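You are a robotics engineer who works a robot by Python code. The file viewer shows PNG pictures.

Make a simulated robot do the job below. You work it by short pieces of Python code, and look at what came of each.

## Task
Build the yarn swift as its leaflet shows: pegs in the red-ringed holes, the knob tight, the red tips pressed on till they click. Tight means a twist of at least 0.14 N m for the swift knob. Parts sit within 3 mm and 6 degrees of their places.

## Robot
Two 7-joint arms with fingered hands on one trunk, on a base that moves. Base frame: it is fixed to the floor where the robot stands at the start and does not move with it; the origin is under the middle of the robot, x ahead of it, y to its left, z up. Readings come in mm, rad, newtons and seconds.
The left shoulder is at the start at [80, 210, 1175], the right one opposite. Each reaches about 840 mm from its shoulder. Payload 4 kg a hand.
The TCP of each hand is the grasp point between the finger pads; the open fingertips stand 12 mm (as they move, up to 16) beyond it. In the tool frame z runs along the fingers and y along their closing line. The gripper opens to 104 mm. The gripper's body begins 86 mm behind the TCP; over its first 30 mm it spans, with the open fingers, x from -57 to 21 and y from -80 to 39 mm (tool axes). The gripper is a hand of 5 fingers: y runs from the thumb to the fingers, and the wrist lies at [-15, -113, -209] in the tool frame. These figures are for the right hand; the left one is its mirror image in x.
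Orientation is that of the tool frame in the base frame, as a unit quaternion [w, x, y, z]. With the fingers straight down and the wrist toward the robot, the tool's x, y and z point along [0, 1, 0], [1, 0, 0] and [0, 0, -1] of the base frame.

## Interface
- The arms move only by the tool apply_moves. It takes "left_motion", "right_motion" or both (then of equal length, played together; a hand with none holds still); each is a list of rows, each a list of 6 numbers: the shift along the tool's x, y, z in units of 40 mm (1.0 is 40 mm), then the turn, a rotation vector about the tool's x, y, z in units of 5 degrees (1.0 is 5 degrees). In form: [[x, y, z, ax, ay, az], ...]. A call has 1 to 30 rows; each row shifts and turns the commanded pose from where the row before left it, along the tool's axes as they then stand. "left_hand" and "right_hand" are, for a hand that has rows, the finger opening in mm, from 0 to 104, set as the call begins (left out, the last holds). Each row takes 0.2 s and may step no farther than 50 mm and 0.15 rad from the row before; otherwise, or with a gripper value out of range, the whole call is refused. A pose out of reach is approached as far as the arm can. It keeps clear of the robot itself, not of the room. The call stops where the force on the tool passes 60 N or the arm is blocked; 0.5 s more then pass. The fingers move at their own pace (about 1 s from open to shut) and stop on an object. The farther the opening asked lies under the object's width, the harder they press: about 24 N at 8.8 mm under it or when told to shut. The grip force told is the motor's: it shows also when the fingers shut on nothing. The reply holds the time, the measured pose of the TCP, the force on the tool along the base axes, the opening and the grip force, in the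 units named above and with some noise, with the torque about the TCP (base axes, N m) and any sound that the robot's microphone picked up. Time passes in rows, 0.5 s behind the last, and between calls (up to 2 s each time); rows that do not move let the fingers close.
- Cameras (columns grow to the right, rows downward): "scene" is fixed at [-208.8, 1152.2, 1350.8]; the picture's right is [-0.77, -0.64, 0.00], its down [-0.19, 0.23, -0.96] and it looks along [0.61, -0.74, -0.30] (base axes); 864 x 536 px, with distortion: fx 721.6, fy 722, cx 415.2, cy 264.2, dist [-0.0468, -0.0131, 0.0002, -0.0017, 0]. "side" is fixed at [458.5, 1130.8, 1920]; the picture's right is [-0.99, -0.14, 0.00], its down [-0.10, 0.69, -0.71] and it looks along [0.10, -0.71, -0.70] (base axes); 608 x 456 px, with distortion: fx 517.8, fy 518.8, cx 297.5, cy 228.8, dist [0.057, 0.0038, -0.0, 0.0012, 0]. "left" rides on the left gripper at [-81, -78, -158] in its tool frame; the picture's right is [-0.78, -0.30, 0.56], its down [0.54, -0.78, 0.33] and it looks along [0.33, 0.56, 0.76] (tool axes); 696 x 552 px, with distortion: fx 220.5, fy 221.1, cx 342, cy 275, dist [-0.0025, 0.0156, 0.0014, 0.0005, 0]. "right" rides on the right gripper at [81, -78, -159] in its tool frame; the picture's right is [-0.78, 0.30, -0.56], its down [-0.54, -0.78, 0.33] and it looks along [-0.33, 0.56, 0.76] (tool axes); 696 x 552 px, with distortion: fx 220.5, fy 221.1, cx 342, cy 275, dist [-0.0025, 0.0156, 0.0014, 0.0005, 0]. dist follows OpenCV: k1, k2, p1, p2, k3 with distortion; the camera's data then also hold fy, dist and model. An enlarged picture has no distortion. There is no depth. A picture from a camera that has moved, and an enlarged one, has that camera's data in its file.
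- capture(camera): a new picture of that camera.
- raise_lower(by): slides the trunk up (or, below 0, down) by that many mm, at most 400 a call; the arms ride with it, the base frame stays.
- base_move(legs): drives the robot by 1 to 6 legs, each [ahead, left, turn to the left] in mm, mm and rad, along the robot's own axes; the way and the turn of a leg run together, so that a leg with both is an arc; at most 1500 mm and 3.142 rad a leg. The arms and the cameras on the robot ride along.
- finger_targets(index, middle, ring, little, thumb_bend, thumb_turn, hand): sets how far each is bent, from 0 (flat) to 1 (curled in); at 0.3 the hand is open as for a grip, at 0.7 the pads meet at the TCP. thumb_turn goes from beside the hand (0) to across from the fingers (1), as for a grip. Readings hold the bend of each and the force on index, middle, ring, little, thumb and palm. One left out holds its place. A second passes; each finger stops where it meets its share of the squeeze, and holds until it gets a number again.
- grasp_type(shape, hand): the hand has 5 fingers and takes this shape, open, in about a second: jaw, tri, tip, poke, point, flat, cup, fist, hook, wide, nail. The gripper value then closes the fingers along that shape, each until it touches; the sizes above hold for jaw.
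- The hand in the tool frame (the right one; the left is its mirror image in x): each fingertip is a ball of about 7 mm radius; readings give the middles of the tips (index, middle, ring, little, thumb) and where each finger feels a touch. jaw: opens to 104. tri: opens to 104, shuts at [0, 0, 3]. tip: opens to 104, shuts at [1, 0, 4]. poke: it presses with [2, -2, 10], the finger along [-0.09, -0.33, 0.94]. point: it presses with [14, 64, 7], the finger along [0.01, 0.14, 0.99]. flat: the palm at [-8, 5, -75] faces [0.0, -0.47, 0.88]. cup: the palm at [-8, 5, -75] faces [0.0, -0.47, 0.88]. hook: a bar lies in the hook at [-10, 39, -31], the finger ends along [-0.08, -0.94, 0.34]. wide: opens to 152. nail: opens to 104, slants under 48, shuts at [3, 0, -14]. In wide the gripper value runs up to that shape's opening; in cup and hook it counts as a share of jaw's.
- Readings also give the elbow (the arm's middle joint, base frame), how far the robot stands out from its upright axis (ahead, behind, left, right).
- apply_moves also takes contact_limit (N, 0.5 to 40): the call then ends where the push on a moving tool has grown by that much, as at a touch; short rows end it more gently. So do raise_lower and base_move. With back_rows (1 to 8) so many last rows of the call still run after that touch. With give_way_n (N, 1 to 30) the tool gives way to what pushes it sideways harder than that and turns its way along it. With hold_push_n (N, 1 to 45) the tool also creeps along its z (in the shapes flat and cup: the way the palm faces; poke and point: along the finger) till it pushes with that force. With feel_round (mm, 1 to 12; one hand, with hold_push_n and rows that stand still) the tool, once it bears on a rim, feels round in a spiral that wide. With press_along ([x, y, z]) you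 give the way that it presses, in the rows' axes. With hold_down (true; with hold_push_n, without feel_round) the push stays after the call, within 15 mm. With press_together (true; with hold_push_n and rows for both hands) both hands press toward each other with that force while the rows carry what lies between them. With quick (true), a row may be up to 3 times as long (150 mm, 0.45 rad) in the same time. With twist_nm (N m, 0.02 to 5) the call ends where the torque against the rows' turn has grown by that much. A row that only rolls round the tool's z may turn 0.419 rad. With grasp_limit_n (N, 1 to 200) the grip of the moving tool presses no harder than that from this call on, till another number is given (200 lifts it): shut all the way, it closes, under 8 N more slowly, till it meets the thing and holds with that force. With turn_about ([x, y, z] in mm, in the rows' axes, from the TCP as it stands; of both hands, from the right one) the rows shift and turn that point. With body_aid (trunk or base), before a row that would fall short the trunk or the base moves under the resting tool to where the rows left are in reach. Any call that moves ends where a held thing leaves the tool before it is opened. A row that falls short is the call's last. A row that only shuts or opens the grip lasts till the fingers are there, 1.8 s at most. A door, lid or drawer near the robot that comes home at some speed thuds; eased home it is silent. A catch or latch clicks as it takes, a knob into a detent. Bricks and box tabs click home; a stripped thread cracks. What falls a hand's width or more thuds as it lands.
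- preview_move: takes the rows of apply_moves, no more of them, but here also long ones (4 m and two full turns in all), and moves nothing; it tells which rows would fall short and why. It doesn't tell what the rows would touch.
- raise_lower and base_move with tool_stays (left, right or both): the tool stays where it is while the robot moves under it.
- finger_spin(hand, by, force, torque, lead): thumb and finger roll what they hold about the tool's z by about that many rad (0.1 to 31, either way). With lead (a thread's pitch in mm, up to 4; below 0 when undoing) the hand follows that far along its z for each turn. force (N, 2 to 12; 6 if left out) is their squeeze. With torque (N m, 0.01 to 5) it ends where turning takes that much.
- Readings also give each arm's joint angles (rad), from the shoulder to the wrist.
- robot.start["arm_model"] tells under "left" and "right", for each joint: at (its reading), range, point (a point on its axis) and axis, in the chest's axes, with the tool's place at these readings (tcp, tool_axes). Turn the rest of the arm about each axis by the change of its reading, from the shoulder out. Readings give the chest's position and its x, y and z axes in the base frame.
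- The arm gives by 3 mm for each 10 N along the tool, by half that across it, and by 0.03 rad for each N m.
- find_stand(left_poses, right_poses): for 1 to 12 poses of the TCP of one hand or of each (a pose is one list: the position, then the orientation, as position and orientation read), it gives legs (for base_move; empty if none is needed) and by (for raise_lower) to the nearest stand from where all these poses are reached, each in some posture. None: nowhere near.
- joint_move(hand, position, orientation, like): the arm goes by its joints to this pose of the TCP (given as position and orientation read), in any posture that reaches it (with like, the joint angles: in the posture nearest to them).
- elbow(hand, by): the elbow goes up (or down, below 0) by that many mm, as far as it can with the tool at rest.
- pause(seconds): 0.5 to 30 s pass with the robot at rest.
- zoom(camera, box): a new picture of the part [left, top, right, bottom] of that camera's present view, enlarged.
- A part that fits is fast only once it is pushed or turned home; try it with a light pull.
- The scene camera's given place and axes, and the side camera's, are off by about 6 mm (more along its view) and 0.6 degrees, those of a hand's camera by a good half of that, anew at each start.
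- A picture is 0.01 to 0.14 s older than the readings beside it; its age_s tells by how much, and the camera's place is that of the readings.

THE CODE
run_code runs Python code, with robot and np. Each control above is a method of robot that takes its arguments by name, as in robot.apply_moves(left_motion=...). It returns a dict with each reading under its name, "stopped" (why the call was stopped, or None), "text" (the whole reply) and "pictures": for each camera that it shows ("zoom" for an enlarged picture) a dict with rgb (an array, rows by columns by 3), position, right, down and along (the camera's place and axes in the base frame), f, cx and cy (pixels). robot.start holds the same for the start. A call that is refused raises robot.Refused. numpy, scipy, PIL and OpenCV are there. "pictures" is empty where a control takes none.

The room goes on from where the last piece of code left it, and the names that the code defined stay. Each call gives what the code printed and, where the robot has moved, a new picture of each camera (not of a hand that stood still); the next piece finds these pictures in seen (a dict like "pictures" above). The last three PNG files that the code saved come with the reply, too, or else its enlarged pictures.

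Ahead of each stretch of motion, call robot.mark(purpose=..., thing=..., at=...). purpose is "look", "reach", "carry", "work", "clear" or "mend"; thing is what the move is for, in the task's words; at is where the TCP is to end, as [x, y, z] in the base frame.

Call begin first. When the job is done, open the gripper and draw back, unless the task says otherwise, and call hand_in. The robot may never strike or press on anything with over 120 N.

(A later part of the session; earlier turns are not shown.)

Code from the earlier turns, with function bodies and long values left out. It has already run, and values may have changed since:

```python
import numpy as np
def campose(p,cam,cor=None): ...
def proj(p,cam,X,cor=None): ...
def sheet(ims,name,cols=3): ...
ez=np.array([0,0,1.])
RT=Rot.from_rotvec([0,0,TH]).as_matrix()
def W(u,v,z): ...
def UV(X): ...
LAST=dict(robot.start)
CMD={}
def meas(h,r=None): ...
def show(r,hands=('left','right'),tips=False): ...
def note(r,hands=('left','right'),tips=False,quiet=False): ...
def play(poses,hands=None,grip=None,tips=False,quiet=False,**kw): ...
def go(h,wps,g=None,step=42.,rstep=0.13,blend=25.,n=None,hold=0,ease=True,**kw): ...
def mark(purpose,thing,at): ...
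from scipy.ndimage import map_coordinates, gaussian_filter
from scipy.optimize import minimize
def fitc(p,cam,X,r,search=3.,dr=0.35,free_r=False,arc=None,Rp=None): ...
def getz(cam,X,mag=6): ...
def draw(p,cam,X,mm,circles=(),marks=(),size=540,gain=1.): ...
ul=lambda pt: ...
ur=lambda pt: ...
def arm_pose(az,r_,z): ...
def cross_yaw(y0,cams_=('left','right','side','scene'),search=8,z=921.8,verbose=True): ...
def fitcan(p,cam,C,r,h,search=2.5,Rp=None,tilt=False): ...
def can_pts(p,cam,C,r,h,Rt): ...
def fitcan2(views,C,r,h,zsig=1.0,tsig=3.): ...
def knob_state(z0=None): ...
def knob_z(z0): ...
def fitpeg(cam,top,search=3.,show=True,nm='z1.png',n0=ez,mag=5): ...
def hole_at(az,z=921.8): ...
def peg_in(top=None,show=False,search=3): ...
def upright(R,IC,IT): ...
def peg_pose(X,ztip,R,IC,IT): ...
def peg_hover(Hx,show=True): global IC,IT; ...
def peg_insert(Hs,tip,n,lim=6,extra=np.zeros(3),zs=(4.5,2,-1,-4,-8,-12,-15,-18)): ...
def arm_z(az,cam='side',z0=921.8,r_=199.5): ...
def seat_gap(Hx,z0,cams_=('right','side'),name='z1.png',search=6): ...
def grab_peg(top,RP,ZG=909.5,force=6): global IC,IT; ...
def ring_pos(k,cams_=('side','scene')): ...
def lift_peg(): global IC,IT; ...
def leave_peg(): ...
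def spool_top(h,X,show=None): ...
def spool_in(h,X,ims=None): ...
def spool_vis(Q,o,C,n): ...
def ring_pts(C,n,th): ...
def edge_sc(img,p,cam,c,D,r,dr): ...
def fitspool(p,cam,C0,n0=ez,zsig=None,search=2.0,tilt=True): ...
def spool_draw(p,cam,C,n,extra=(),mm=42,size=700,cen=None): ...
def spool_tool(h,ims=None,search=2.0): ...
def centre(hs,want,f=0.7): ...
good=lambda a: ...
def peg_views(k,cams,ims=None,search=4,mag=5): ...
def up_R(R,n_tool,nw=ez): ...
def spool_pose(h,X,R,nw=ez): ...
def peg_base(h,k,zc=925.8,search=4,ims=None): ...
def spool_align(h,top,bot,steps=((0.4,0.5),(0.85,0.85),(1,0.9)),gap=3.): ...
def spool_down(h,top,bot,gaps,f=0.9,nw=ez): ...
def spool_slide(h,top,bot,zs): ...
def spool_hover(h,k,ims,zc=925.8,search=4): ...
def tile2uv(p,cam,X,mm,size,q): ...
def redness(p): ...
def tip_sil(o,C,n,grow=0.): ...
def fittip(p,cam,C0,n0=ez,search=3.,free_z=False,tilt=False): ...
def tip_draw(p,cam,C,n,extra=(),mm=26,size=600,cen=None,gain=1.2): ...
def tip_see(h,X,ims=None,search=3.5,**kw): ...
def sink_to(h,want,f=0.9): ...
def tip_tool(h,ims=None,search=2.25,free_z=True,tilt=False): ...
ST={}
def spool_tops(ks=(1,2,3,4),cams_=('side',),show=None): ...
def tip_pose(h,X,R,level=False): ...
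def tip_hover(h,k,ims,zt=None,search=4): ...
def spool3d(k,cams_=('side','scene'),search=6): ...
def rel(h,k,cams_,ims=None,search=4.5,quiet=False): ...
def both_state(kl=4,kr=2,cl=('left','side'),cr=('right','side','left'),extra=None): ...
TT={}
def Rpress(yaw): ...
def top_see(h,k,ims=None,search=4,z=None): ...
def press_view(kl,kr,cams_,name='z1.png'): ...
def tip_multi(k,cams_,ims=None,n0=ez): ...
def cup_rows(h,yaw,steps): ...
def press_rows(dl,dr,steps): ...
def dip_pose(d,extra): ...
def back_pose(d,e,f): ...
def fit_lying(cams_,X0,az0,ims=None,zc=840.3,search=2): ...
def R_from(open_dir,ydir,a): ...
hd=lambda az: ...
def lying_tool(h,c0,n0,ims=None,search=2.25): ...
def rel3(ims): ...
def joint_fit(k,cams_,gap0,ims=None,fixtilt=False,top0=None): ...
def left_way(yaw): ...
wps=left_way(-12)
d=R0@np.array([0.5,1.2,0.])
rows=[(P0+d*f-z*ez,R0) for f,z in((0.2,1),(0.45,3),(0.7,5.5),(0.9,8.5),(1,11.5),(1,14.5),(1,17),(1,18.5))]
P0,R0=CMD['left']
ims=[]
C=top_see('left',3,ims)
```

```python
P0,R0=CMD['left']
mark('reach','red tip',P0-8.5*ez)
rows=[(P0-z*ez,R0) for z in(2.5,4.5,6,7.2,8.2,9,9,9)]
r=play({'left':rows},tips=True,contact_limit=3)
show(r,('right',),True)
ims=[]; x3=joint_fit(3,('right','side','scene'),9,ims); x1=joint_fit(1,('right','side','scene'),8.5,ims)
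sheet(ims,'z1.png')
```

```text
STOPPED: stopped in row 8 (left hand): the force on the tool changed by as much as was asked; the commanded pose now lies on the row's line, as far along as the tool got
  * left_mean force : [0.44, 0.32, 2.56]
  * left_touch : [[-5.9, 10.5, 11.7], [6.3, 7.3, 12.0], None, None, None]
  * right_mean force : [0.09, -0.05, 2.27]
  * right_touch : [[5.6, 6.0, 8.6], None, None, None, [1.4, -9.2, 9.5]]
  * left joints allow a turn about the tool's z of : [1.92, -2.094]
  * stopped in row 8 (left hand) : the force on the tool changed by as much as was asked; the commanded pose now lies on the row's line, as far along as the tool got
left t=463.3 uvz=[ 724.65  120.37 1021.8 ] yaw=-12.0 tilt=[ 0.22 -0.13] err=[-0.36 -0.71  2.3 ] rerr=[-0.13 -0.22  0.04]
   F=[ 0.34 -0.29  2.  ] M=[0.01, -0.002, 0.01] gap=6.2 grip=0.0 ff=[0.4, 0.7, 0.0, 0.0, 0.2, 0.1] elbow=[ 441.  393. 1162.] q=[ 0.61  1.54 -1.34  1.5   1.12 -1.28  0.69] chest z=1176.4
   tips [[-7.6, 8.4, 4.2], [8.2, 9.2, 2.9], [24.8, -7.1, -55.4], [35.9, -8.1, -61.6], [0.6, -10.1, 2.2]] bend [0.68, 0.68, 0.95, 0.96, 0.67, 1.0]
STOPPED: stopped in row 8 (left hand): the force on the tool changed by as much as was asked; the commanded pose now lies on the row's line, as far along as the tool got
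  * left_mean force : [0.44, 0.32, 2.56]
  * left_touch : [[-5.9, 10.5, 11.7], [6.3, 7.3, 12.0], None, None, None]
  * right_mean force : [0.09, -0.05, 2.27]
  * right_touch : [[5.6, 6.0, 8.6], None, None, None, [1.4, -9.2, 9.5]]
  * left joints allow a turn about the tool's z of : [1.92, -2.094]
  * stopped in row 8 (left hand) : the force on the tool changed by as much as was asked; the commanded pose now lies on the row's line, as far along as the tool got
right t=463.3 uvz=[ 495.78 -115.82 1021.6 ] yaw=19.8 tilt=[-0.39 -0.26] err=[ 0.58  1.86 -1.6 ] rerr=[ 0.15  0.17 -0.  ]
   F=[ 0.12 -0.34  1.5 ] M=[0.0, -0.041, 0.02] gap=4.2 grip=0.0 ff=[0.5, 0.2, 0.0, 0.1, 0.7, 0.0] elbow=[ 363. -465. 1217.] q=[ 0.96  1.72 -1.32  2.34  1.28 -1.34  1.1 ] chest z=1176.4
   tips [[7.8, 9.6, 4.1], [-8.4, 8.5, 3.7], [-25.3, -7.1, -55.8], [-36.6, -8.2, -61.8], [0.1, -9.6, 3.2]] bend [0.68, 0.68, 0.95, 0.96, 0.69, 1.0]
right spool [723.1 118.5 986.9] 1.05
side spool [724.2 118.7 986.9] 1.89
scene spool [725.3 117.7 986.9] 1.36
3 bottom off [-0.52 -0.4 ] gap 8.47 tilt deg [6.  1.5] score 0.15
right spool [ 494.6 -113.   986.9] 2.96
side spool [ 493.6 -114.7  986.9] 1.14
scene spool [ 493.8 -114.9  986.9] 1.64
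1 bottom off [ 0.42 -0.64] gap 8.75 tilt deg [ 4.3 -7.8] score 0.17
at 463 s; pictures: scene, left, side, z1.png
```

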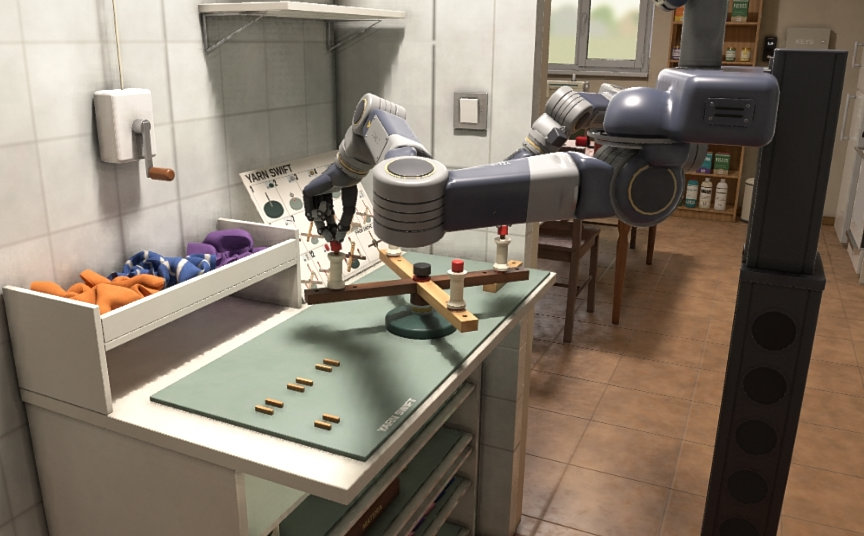

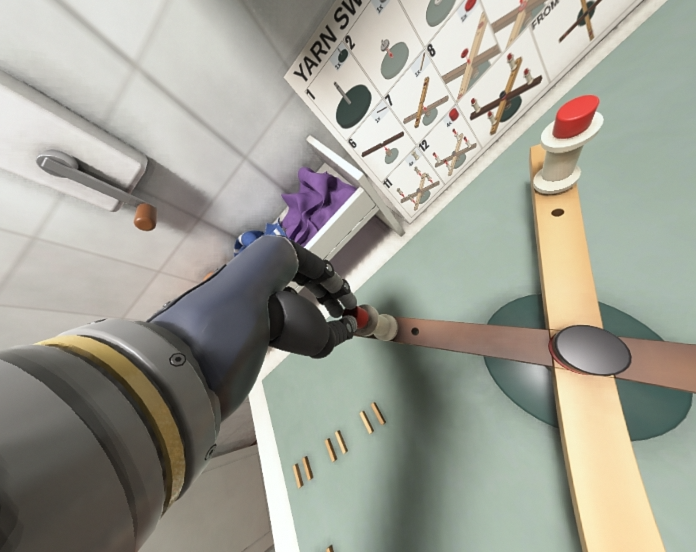

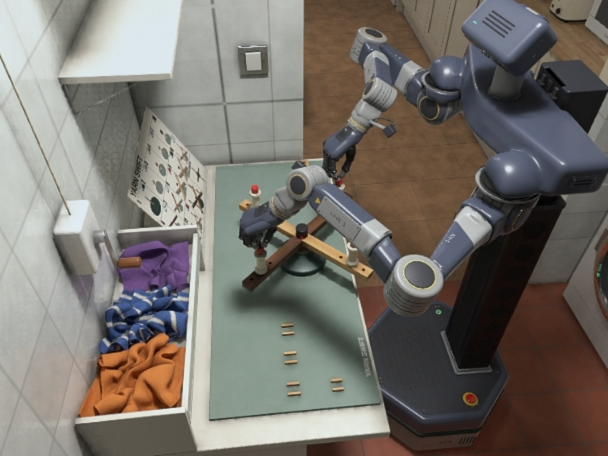

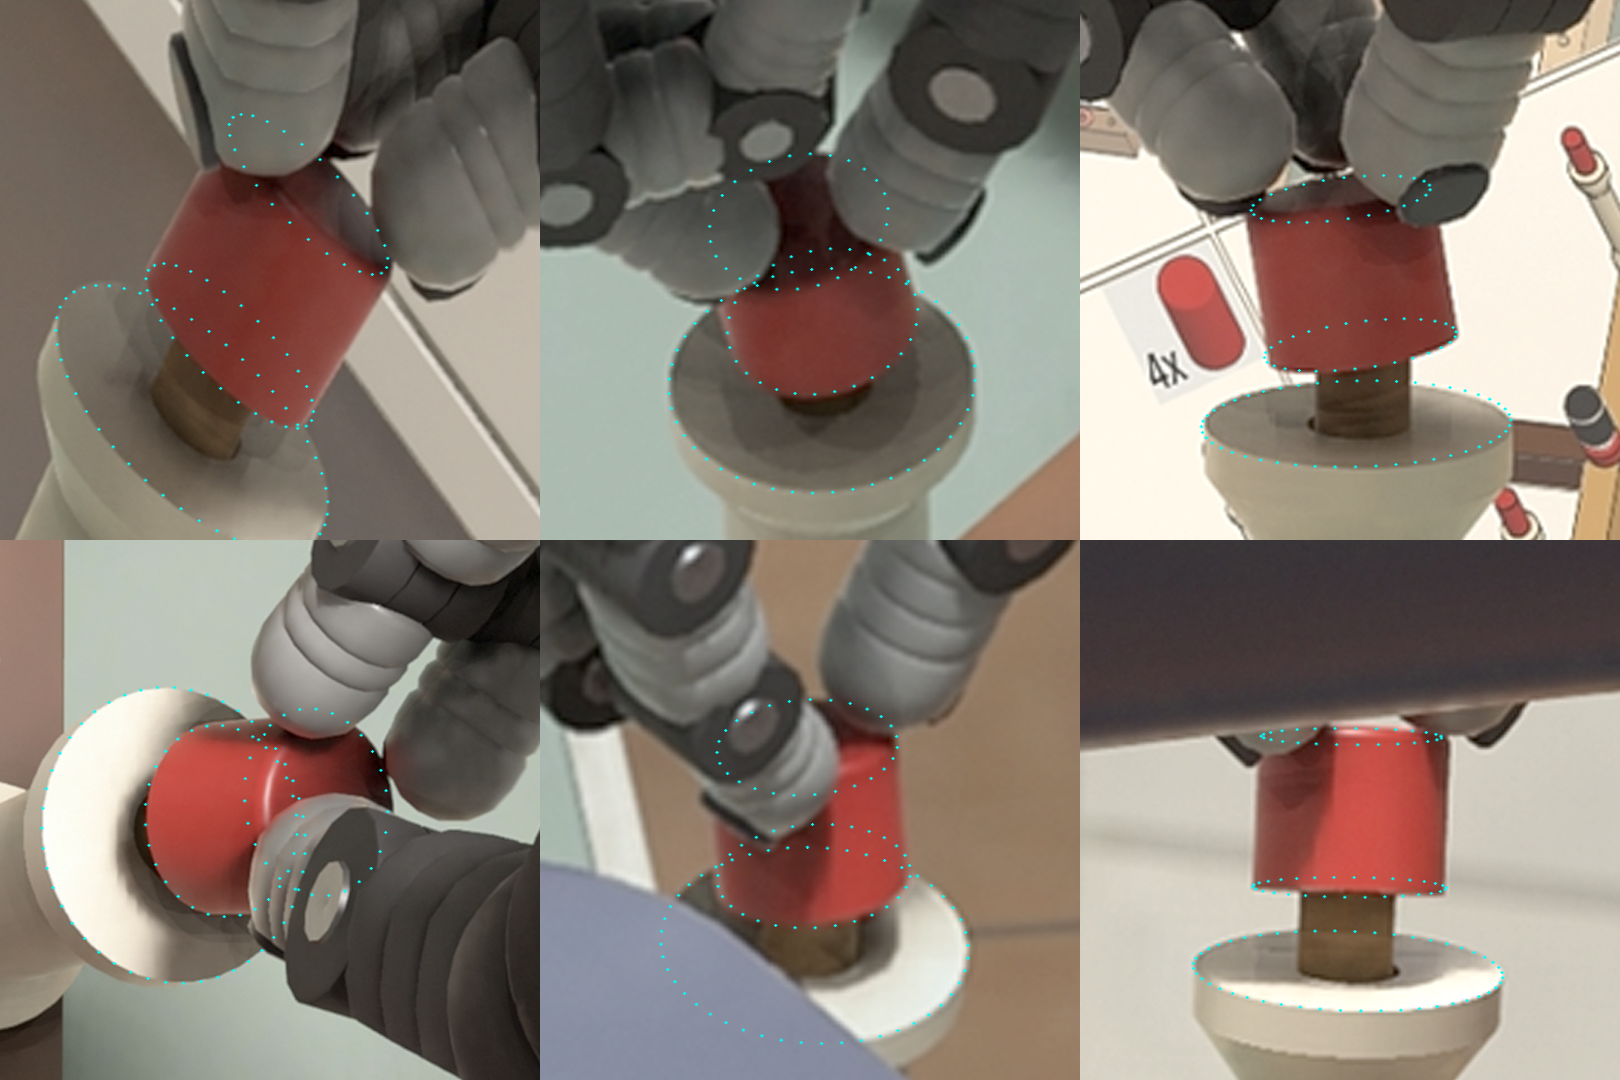

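```python
rows=press_rows((-1.6,-0.4,5.5),(-1.4,2.6,5.5),[(0.35,0.08),(0.7,0.2),(0.9,0.38),(1,0.6),(1,0.8),(1,1),(1,1),(1,1)])
mark('work','red tips',rows['right'][-1][0])
r=play(rows,contact_limit=11,tips=True)
ims=[]; x3=joint_fit(3,('right','side','scene'),7.5,ims); x1=joint_fit(1,('right','side','scene'),7.5,ims)
sheet(ims,'z1.png')
```

```text
* left_mean force : [0.73, 0.36, 7.65]
  * left_touch : [[-4.4, 7.8, 10.9], [9.7, 3.3, 9.3], None, None, None]
  * right_mean force : [0.22, -0.8, 6.84]
  * right_touch : [[4.8, 5.1, 6.4], [-4.1, 4.7, 11.5], None, None, [2.9, -10.9, 9.0]]
  * left joints allow a turn about the tool's z of : [1.92, -2.094]
  * right joints allow a turn about the tool's z of : [0.175, -4.014]
left t=465.4 uvz=[ 723.4   117.79 1020.3 ] yaw=-11.8 tilt=[ 0.47 -0.11] err=[ 0.35 -2.18  4.  ] rerr=[ 0.02 -0.25  0.16]
   F=[ 1.12 -1.3   6.7 ] M=[-0.005, -0.061, -0.01] gap=4.9 grip=2.3 ff=[4.3, 2.7, 0.1, 0.0, 0.2, 0.0] elbow=[ 442.  399. 1161.] q=[ 0.62  1.53 -1.34  1.51  1.11 -1.28  0.69] chest z=1177.4
   tips [[-8.0, 7.1, 2.7], [9.0, 7.1, 3.2], [25.0, -6.1, -58.7], [35.2, -8.4, -65.3], [-0.2, -6.1, 1.8]] bend [0.7, 0.71, 0.97, 0.98, 0.68, 1.0]
right t=465.4 uvz=[ 495.24 -114.24 1019.3 ] yaw=19.9 tilt=[ 0.03 -0.49] err=[ 0.86 -1.03  3.2 ] rerr=[-0.22 -0.42  0.1 ]
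   F=[ 0.51 -0.85  7.2 ] M=[-0.044, 0.031, 0.02] gap=4.1 grip=0.0 ff=[0.7, 5.3, 0.1, 0.0, 1.7, 0.0] elbow=[ 367. -464. 1216.] q=[ 0.95  1.71 -1.33  2.34  1.26 -1.34  1.12] chest z=1177.4
   tips [[9.6, 9.0, 3.3], [-8.0, 8.3, 3.8], [-25.3, -7.1, -55.8], [-36.6, -8.2, -61.8], [0.7, -10.8, 3.2]] bend [0.68, 0.7, 0.95, 0.96, 0.68, 1.0]
right spool [725.2 118.1 986.9] 1.09
side spool [726.5 118.7 986.9] 2.05
scene spool [726.9 118.  986.9] 1.69
3 bottom off [-1.27  0.47] gap 5.33 tilt deg [ 9.2 -3. ] score 0.13
right spool [ 498.3 -118.5  986.9] 1.65
side spool [ 491.9 -110.5  986.9] 1.19
scene spool [ 492.1 -110.2  986.9] 1.41
1 bottom off [ 1.11 -2.3 ] gap 7.55 tilt deg [-2.5 -2.7] score 0.11
at 466 s; pictures: scene, side, z1.png
```

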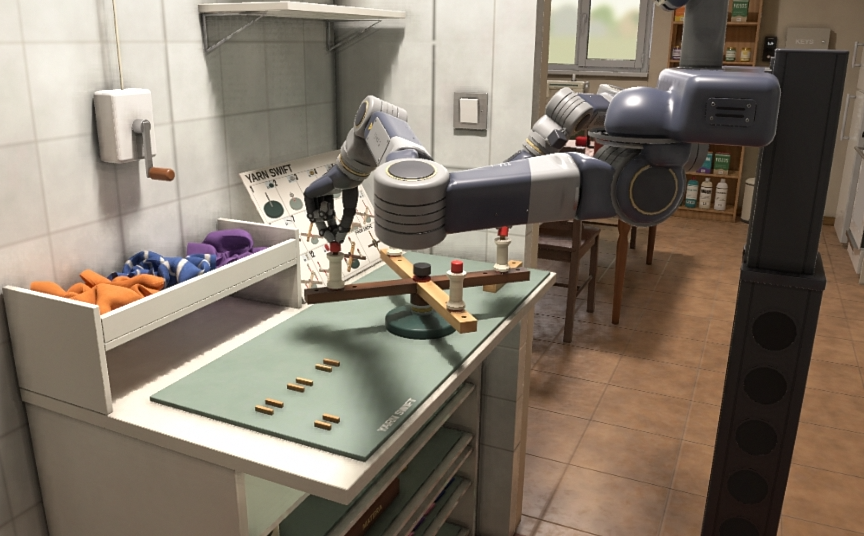

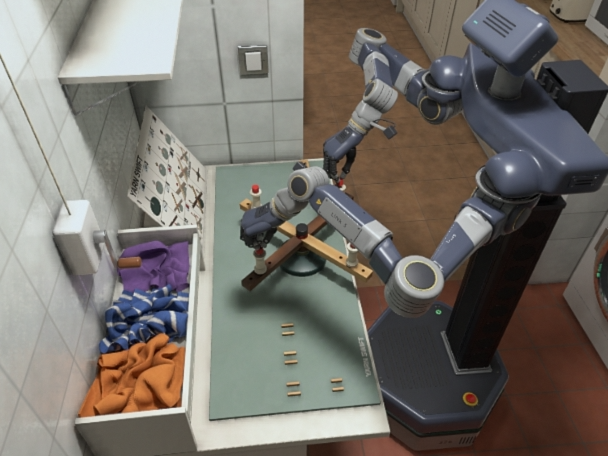

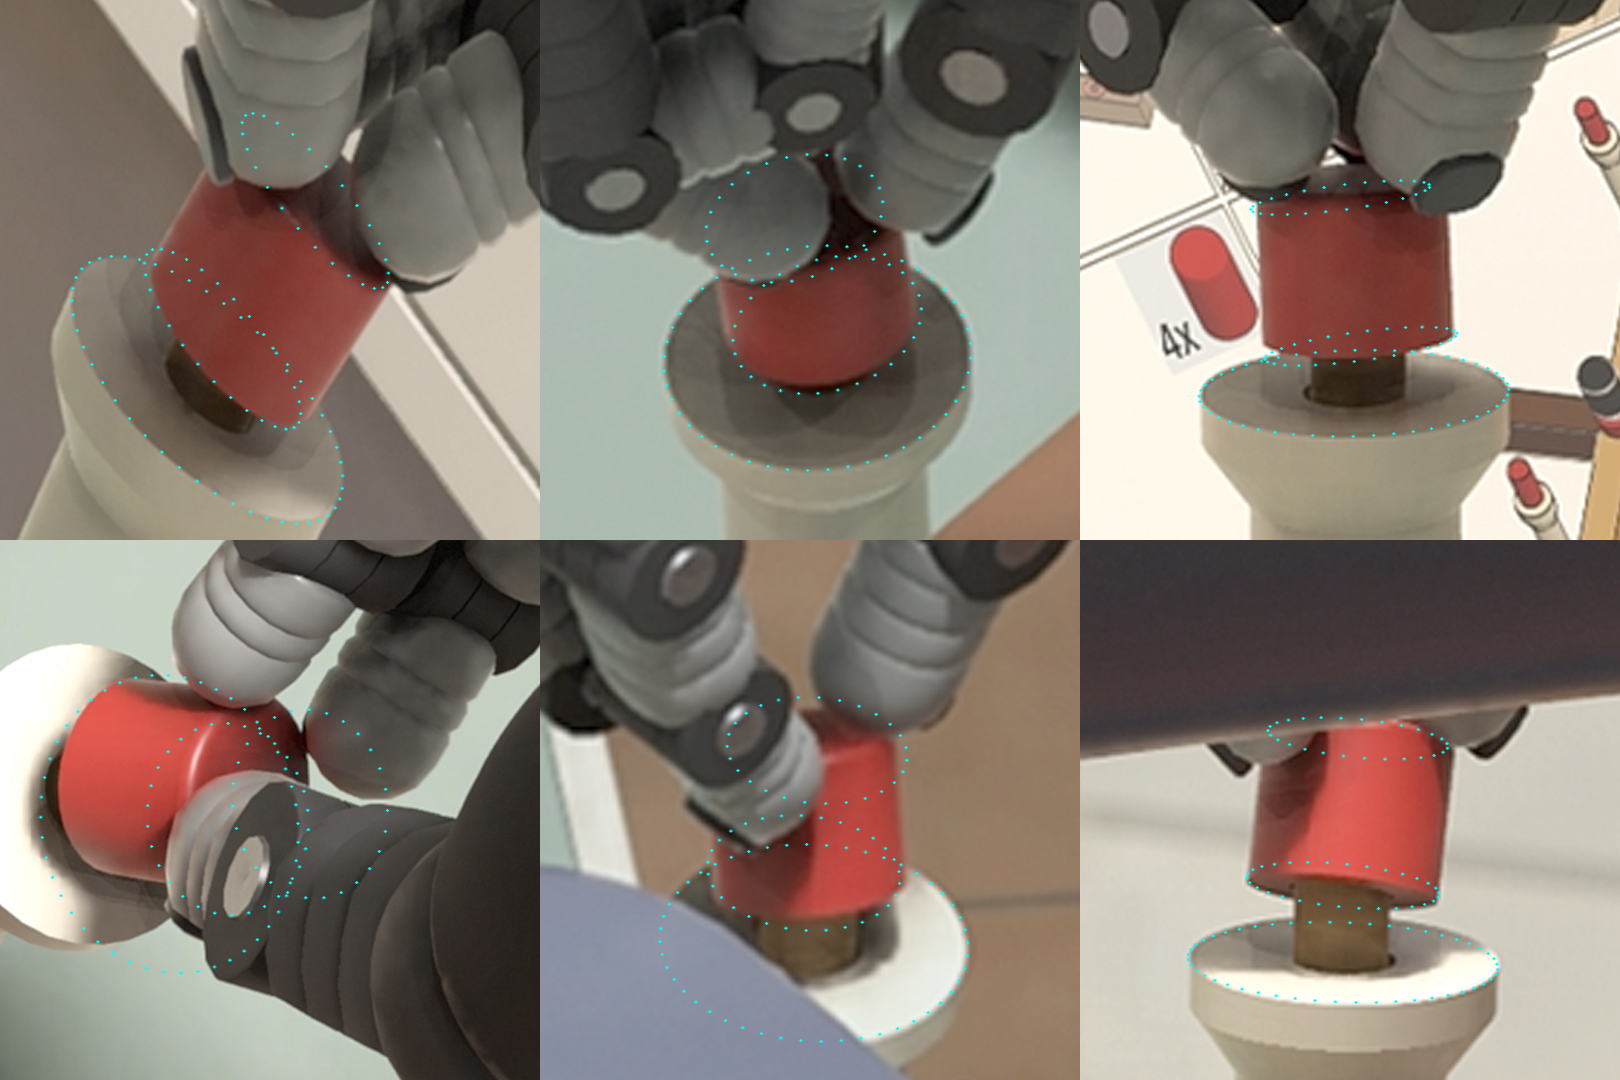

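```python
print(LAST['time_s'],LAST['stopped'])
def joint_fit2(k,cams_,x0,ims=None,arcs=None,S0=None,search=6,mm=28):
    V={}; S0=ST[k] if S0 is None else S0
    for cam in cams_:
        p=getz(cam,S0+10*ez,6); o,_=campose(p,cam)
        A,s,_=fitc(p,cam,S0,[16],search=search,arc=(arcs or {}).get(cam)); V[cam]=(p,o,A,redness(p)); print(cam,'spool',UV(A).round(1),round(s,2))
    def pose(x,A):
        n=ez+RT@[x[3],x[4],0]/16; n/=np.linalg.norm(n); return A+RT@[x[0],x[1],x[2]]+16*n,n
    def sc(x,dr):
        t=0
        for cam,(p,o,A,img) in V.items():
            Q,N=tip_sil(o,*pose(x,A)); a=proj(p,cam,Q-N*dr); b=proj(p,cam,Q+N*dr)
            d=map_coordinates(img,[a[:,1],a[:,0]],order=1,mode='nearest')-map_coordinates(img,[b[:,1],b[:,0]],order=1,mode='nearest')
            t-=np.mean(np.clip(d,0,1)**0.8)
        return t/len(V)
    best=None; rng=np.random.default_rng(0)
    for i in range(10):
        x=np.array(x0,float)+(rng.normal(size=5)*[0.6,0.6,1,1.5,1.5] if i else 0)
        for dr in(1.0,0.5,0.25):
            s=minimize(sc,x,args=(dr,),method='Nelder-Mead',options=dict(xatol=0.01,fatol=1e-6,initial_simplex=np.vstack([x,x+0.6*np.eye(5)]))); x=s.x
        if best is None or s.fun<best[0]: best=(s.fun,x)
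    x=best[1]; print(k,'bottom off',x[:2].round(2),'gap',x[2].round(2),'tilt deg',np.degrees(np.arctan(x[3:]/16)).round(1),'score',round(-best[0],2))
    out={}
    for cam,(p,o,A,img) in V.items():
        C,n=pose(x,A); out[cam]=(C,n,A)
        if ims is not None: ims.append(tip_draw(p,cam,C,n,[(A,16)],mm=mm,size=540,gain=1.4))
    return x,out
ims=[]
x1,o1=joint_fit2(1,('right','side','scene'),[0,0,9,1.5,-6],ims,S0=W(492,-110.5,986.9))
x3,o3=joint_fit2(3,('right','side','scene'),[-0.5,0,5.5,0.5,0],ims)
P,R=meas('right'); C,n,A=o1['right']; print('H1 top in right tool',(R.T@(C-P)).round(2),'spool',(R.T@(A-P)).round(2))
sheet(ims,'z1.png')
ims=[draw(getz(cam,X,3),cam,X,90,size=540,gain=1.3) for cam,X in(('scene',W(492,-112,950)),('left',W(492,-112,970)),('scene',W(726,119,950)))]
sheet(ims,'z2.png')
```

```text
465.4 None
right spool [ 493.  -109.5  986.9] 2.89
side spool [ 491.9 -110.4  986.9] 1.2
scene spool [ 492.1 -109.7  986.9] 1.39
1 bottom off [ 0.58 -1.11] gap 7.89 tilt deg [  0.4 -10.8] score 0.15
right spool [725.2 118.  986.9] 1.07
side spool [726.5 118.7 986.9] 2.05
scene spool [726.9 118.  986.9] 1.69
3 bottom off [-1.25  0.43] gap 5.35 tilt deg [ 9.  -2.7] score 0.13
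H1 top in right tool [ 1.19 -1.18  8.79] spool [ 5.47 -0.37 32.36]
at 466 s; pictures: z1.png, z2.png
```

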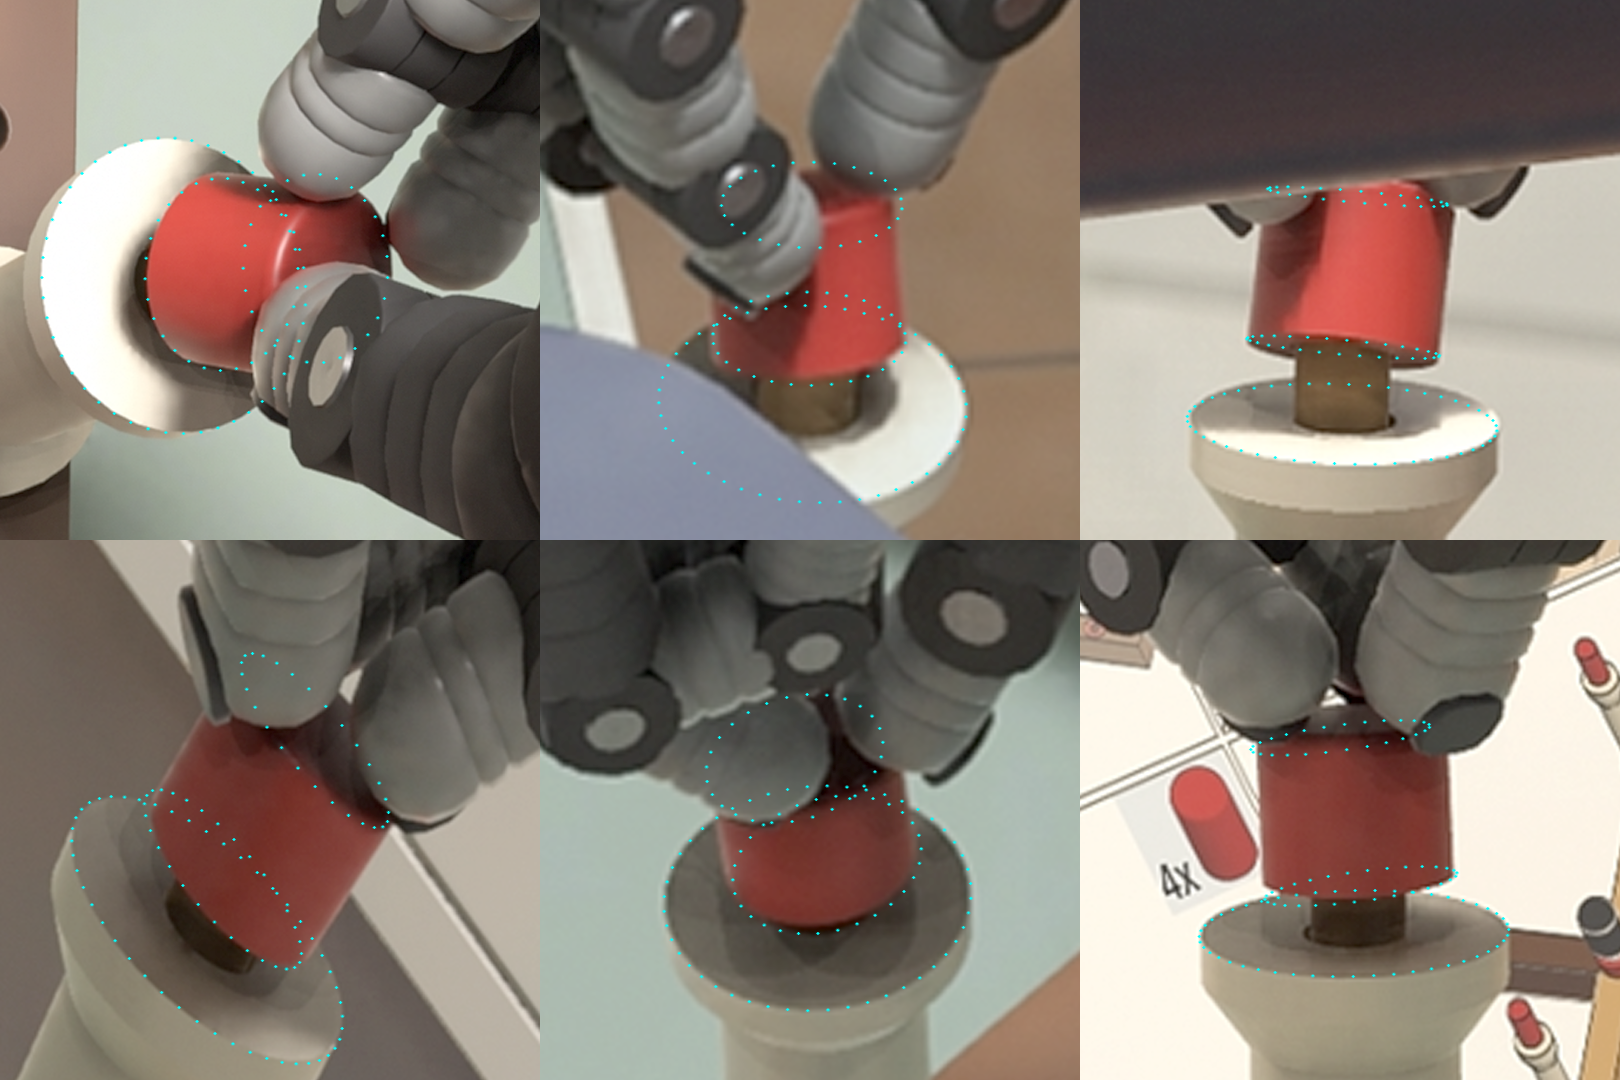

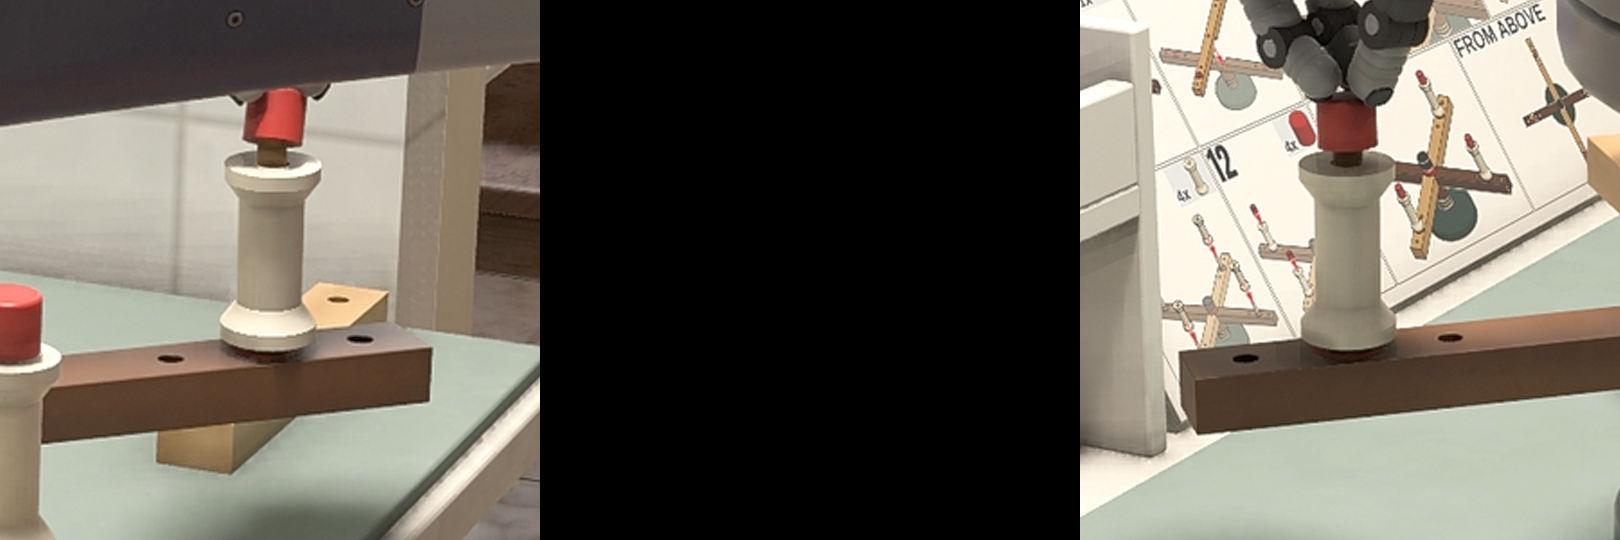

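```python
(PL,RL0),(PR,RR0)=CMD['left'],CMD['right']
st=[(0.8,0.8),(1.8,1.8),(2.8,2.8),(3.8,3.8),(4.7,4.8),(5.4,6.2),(5.8,8.2),(6,10.5)]
mark('mend','red tip',PR+10.5*ez)
r=play({'left':[(PL+a*ez,RL0) for a,b in st],'right':[(PR+b*ez,RR0) for a,b in st]},tips=True)
ims=[]
x1,o1=joint_fit2(1,('right','side','scene'),[0,0,9,0,-2],ims,S0=W(493,-112.5,986.9))
x3,o3=joint_fit2(3,('right','side','scene'),[-0.5,0,5.5,0.5,0],ims)
P,R=meas('right'); C,n,A=o1['right']; print('H1 top in right tool',(R.T@(C-P)).round(2),'spool',(R.T@(A-P)).round(2))
sheet(ims,'z1.png')
```

```text
STOPPED: stopped in row 2 (left hand): the held thing left the tool; the commanded pose is now the measured one
  * left_touch : [[-5.9, 12.3, 11.3], [8.7, 7.2, 12.4], None, None, None]
  * right_touch : [[6.0, 5.6, 7.0], [-5.0, 6.8, 12.2], None, None, [2.9, -10.1, 8.6]]
  * left joints allow a turn about the tool's z of : [1.92, -2.094]
  * right joints allow a turn about the tool's z of : [0.0, -4.014]
  * stopped in row 2 (left hand) : the held thing left the tool; the commanded pose is now the measured one
left t=466.2 uvz=[ 723.88  120.14 1020.3 ] yaw=-11.8 tilt=[ 0.63 -0.14] err=[ 0.83  0.18 -2.  ] rerr=[-0.01 -0.41  0.16]
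   F=[-0.85 -0.1   2.9 ] M=[0.022, -0.036, 0.0] gap=3.7 grip=0.0 ff=[1.4, 1.5, 0.0, 0.0, 0.0, 0.0] elbow=[ 442.  399. 1161.] q=[ 0.62  1.53 -1.34  1.51  1.11 -1.28  0.69] chest z=1176.0
   tips [[-8.6, 9.5, 3.6], [7.7, 8.7, 3.8], [24.9, -7.0, -54.9], [36.1, -8.5, -62.1], [0.0, -9.7, 3.7]] bend [0.67, 0.68, 0.95, 0.96, 0.69, 1.0]
right t=466.2 uvz=[ 495.75 -113.85 1020.5 ] yaw=19.8 tilt=[-0.14 -0.33] err=[ 1.37 -0.64 -6.1 ] rerr=[-0.07 -0.25  0.  ]
   F=[ 0.34 -0.7   3.4 ] M=[-0.022, -0.005, -0.05] gap=6.3 grip=0.0 ff=[0.8, 2.5, 0.0, 0.1, 0.7, 0.1] elbow=[ 365. -464. 1215.] q=[ 0.94  1.72 -1.33  2.34  1.27 -1.35  1.12] chest z=1176.0
   tips [[8.4, 9.7, 3.8], [-8.7, 8.7, 4.3], [-25.3, -7.1, -55.8], [-36.6, -8.2, -61.8], [0.5, -9.2, 1.8]] bend [0.68, 0.68, 0.95, 0.96, 0.67, 1.0]
right spool [ 494.7 -109.   986.9] 2.74
side spool [ 492.6 -110.   986.9] 1.13
scene spool [ 493.9 -109.7  986.9] 1.23
1 bottom off [ 0.67 -1.2 ] gap 8.42 tilt deg [ 1.2 -8.9] score 0.15
right spool [730.5 116.9 986.9] 1.07
side spool [729.4 117.2 986.9] 1.95
scene spool [729.4 116.9 986.9] 1.69
3 bottom off [-0.39  0.29] gap 5.59 tilt deg [ 5.4 -2.7] score 0.15
H1 top in right tool [1.2  0.42 9.37] spool [ 5.09  0.83 33.57]
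at 466 s; pictures: scene, side, z1.png
```

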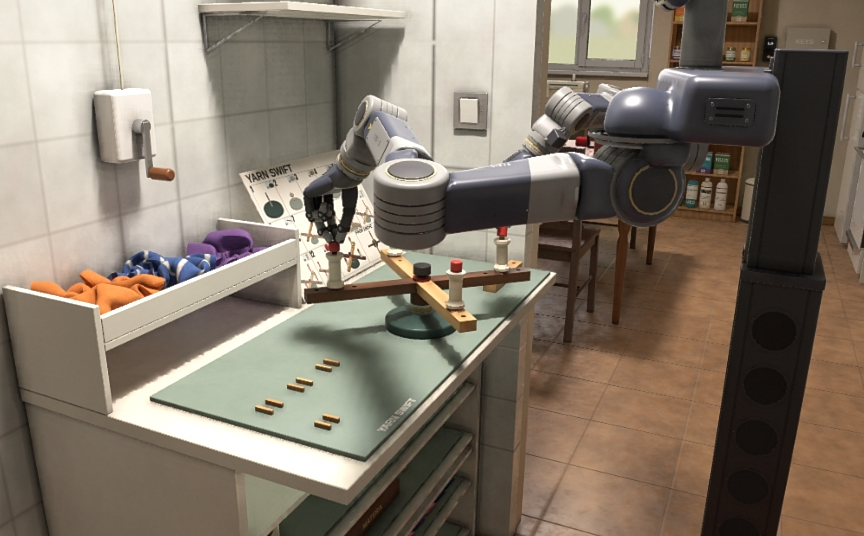

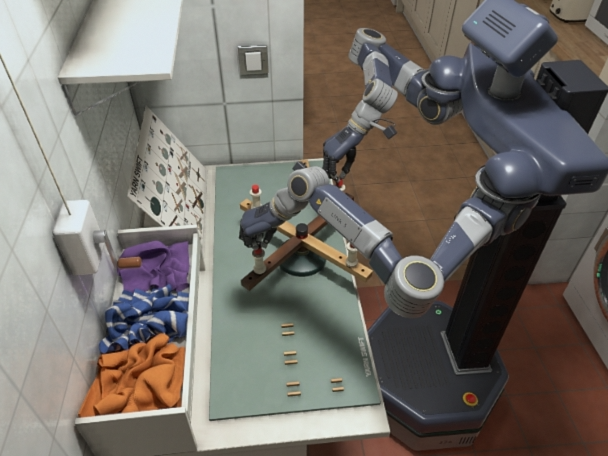

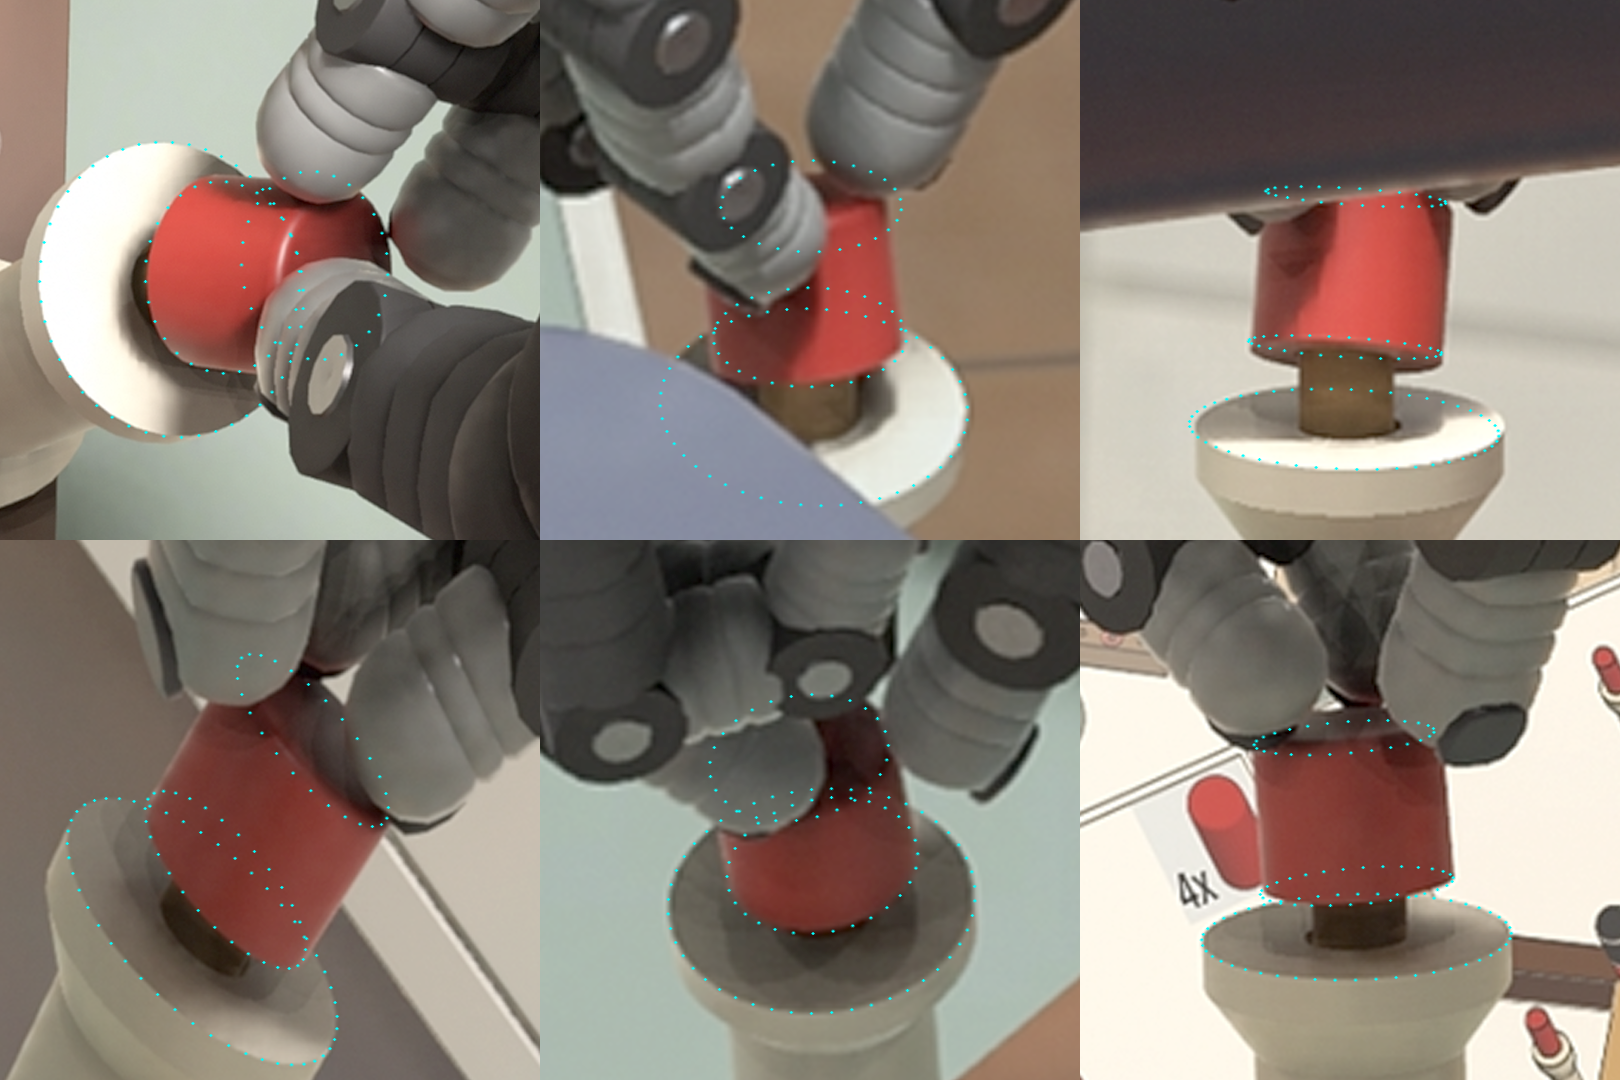

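```python
(PL,RL0),(PR,RR0)=CMD['left'],CMD['right']
st=[(0.8,0.8),(1.7,1.7),(2.6,2.7),(3.3,4),(3.8,6),(4,8.5)]
mark('mend','red tip',PR+8.5*ez)
r=play({'left':[(PL+a*ez,RL0) for a,b in st],'right':[(PR+b*ez,RR0) for a,b in st]},tips=True)
ims=[]
x1,o1=joint_fit2(1,('right','side','scene'),[0,0,9,0,-2],ims,S0=W(493,-112.5,986.9))
x3,o3=joint_fit2(3,('right','side','scene'),[-0.5,0,5.5,0.5,0],ims,S0=W(728,118,986.9))
P,R=meas('right'); C,n,A=o1['right']; print('H1 top in right tool',(R.T@(C-P)).round(2),'spool',(R.T@(A-P)).round(2))
sheet(ims,'z1.png')
```

```text
STOPPED: stopped in row 6 (right hand): the held thing left the tool; the commanded pose is now the measured one
  * left joints allow a turn about the tool's z of : [1.92, -2.094]
  * right joints allow a turn about the tool's z of : [0.0, -3.84]
  * stopped in row 6 (right hand) : the held thing left the tool; the commanded pose is now the measured one
left t=468.0 uvz=[ 724.17  120.07 1021.5 ] yaw=-11.8 tilt=[ 0.47 -0.11] err=[ 0.29 -0.07 -2.8 ] rerr=[ 0.04  0.16 -0.  ]
   F=[ 0.17 -0.14  0.3 ] M=[-0.007, 0.012, -0.01] gap=4.8 grip=0.0 ff=[0.0, 0.0, 0.0, 0.0, 0.2, 0.0] elbow=[ 441.  397. 1162.] q=[ 0.62  1.54 -1.33  1.51  1.11 -1.28  0.69] chest z=1176.1
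   tips [[-9.2, 10.1, 3.3], [9.5, 10.4, 3.1], [24.9, -7.0, -54.9], [36.1, -8.5, -62.1], [0.0, -9.7, 3.7]] bend [0.69, 0.68, 0.95, 0.96, 0.69, 1.0]
right t=468.0 uvz=[ 494.82 -113.83 1023.6 ] yaw=19.8 tilt=[-0.14 -0.33] err=[-0.92  0.02 -5.4 ] rerr=[0. 0. 0.]
   F=[ 0.12 -0.34  0.2 ] M=[0.012, 0.049, -0.02] gap=5.7 grip=0.0 ff=[0.1, 0.0, 0.1, 0.0, 0.0, 0.0] elbow=[ 365. -465. 1214.] q=[ 0.94  1.72 -1.31  2.34  1.28 -1.35  1.12] chest z=1176.1
   tips [[8.2, 8.8, 4.0], [-8.8, 8.6, 2.7], [-25.3, -6.9, -57.1], [-35.9, -8.1, -62.9], [-0.2, -10.2, 3.2]] bend [0.69, 0.69, 0.96, 0.97, 0.68, 1.0]
right spool [ 492.2 -111.3  986.9] 3.01
side spool [ 491.3 -111.6  986.9] 1.11
scene spool [ 491.6 -111.6  986.9] 1.65
1 bottom off [ 0.78 -2.22] gap 7.59 tilt deg [-2.9 -2.3] score 0.15
right spool [730.9 117.3 986.9] 1.14
side spool [729.2 116.8 986.9] 1.92
scene spool [729.6 116.2 986.9] 1.73
3 bottom off [-0.41  0.22] gap 5.59 tilt deg [ 5.2 -2.6] score 0.17
H1 top in right tool [ 0.64 -2.59 13.15] spool [ 3.42 -1.51 36.69]
at 468 s; pictures: scene, side, z1.png
```

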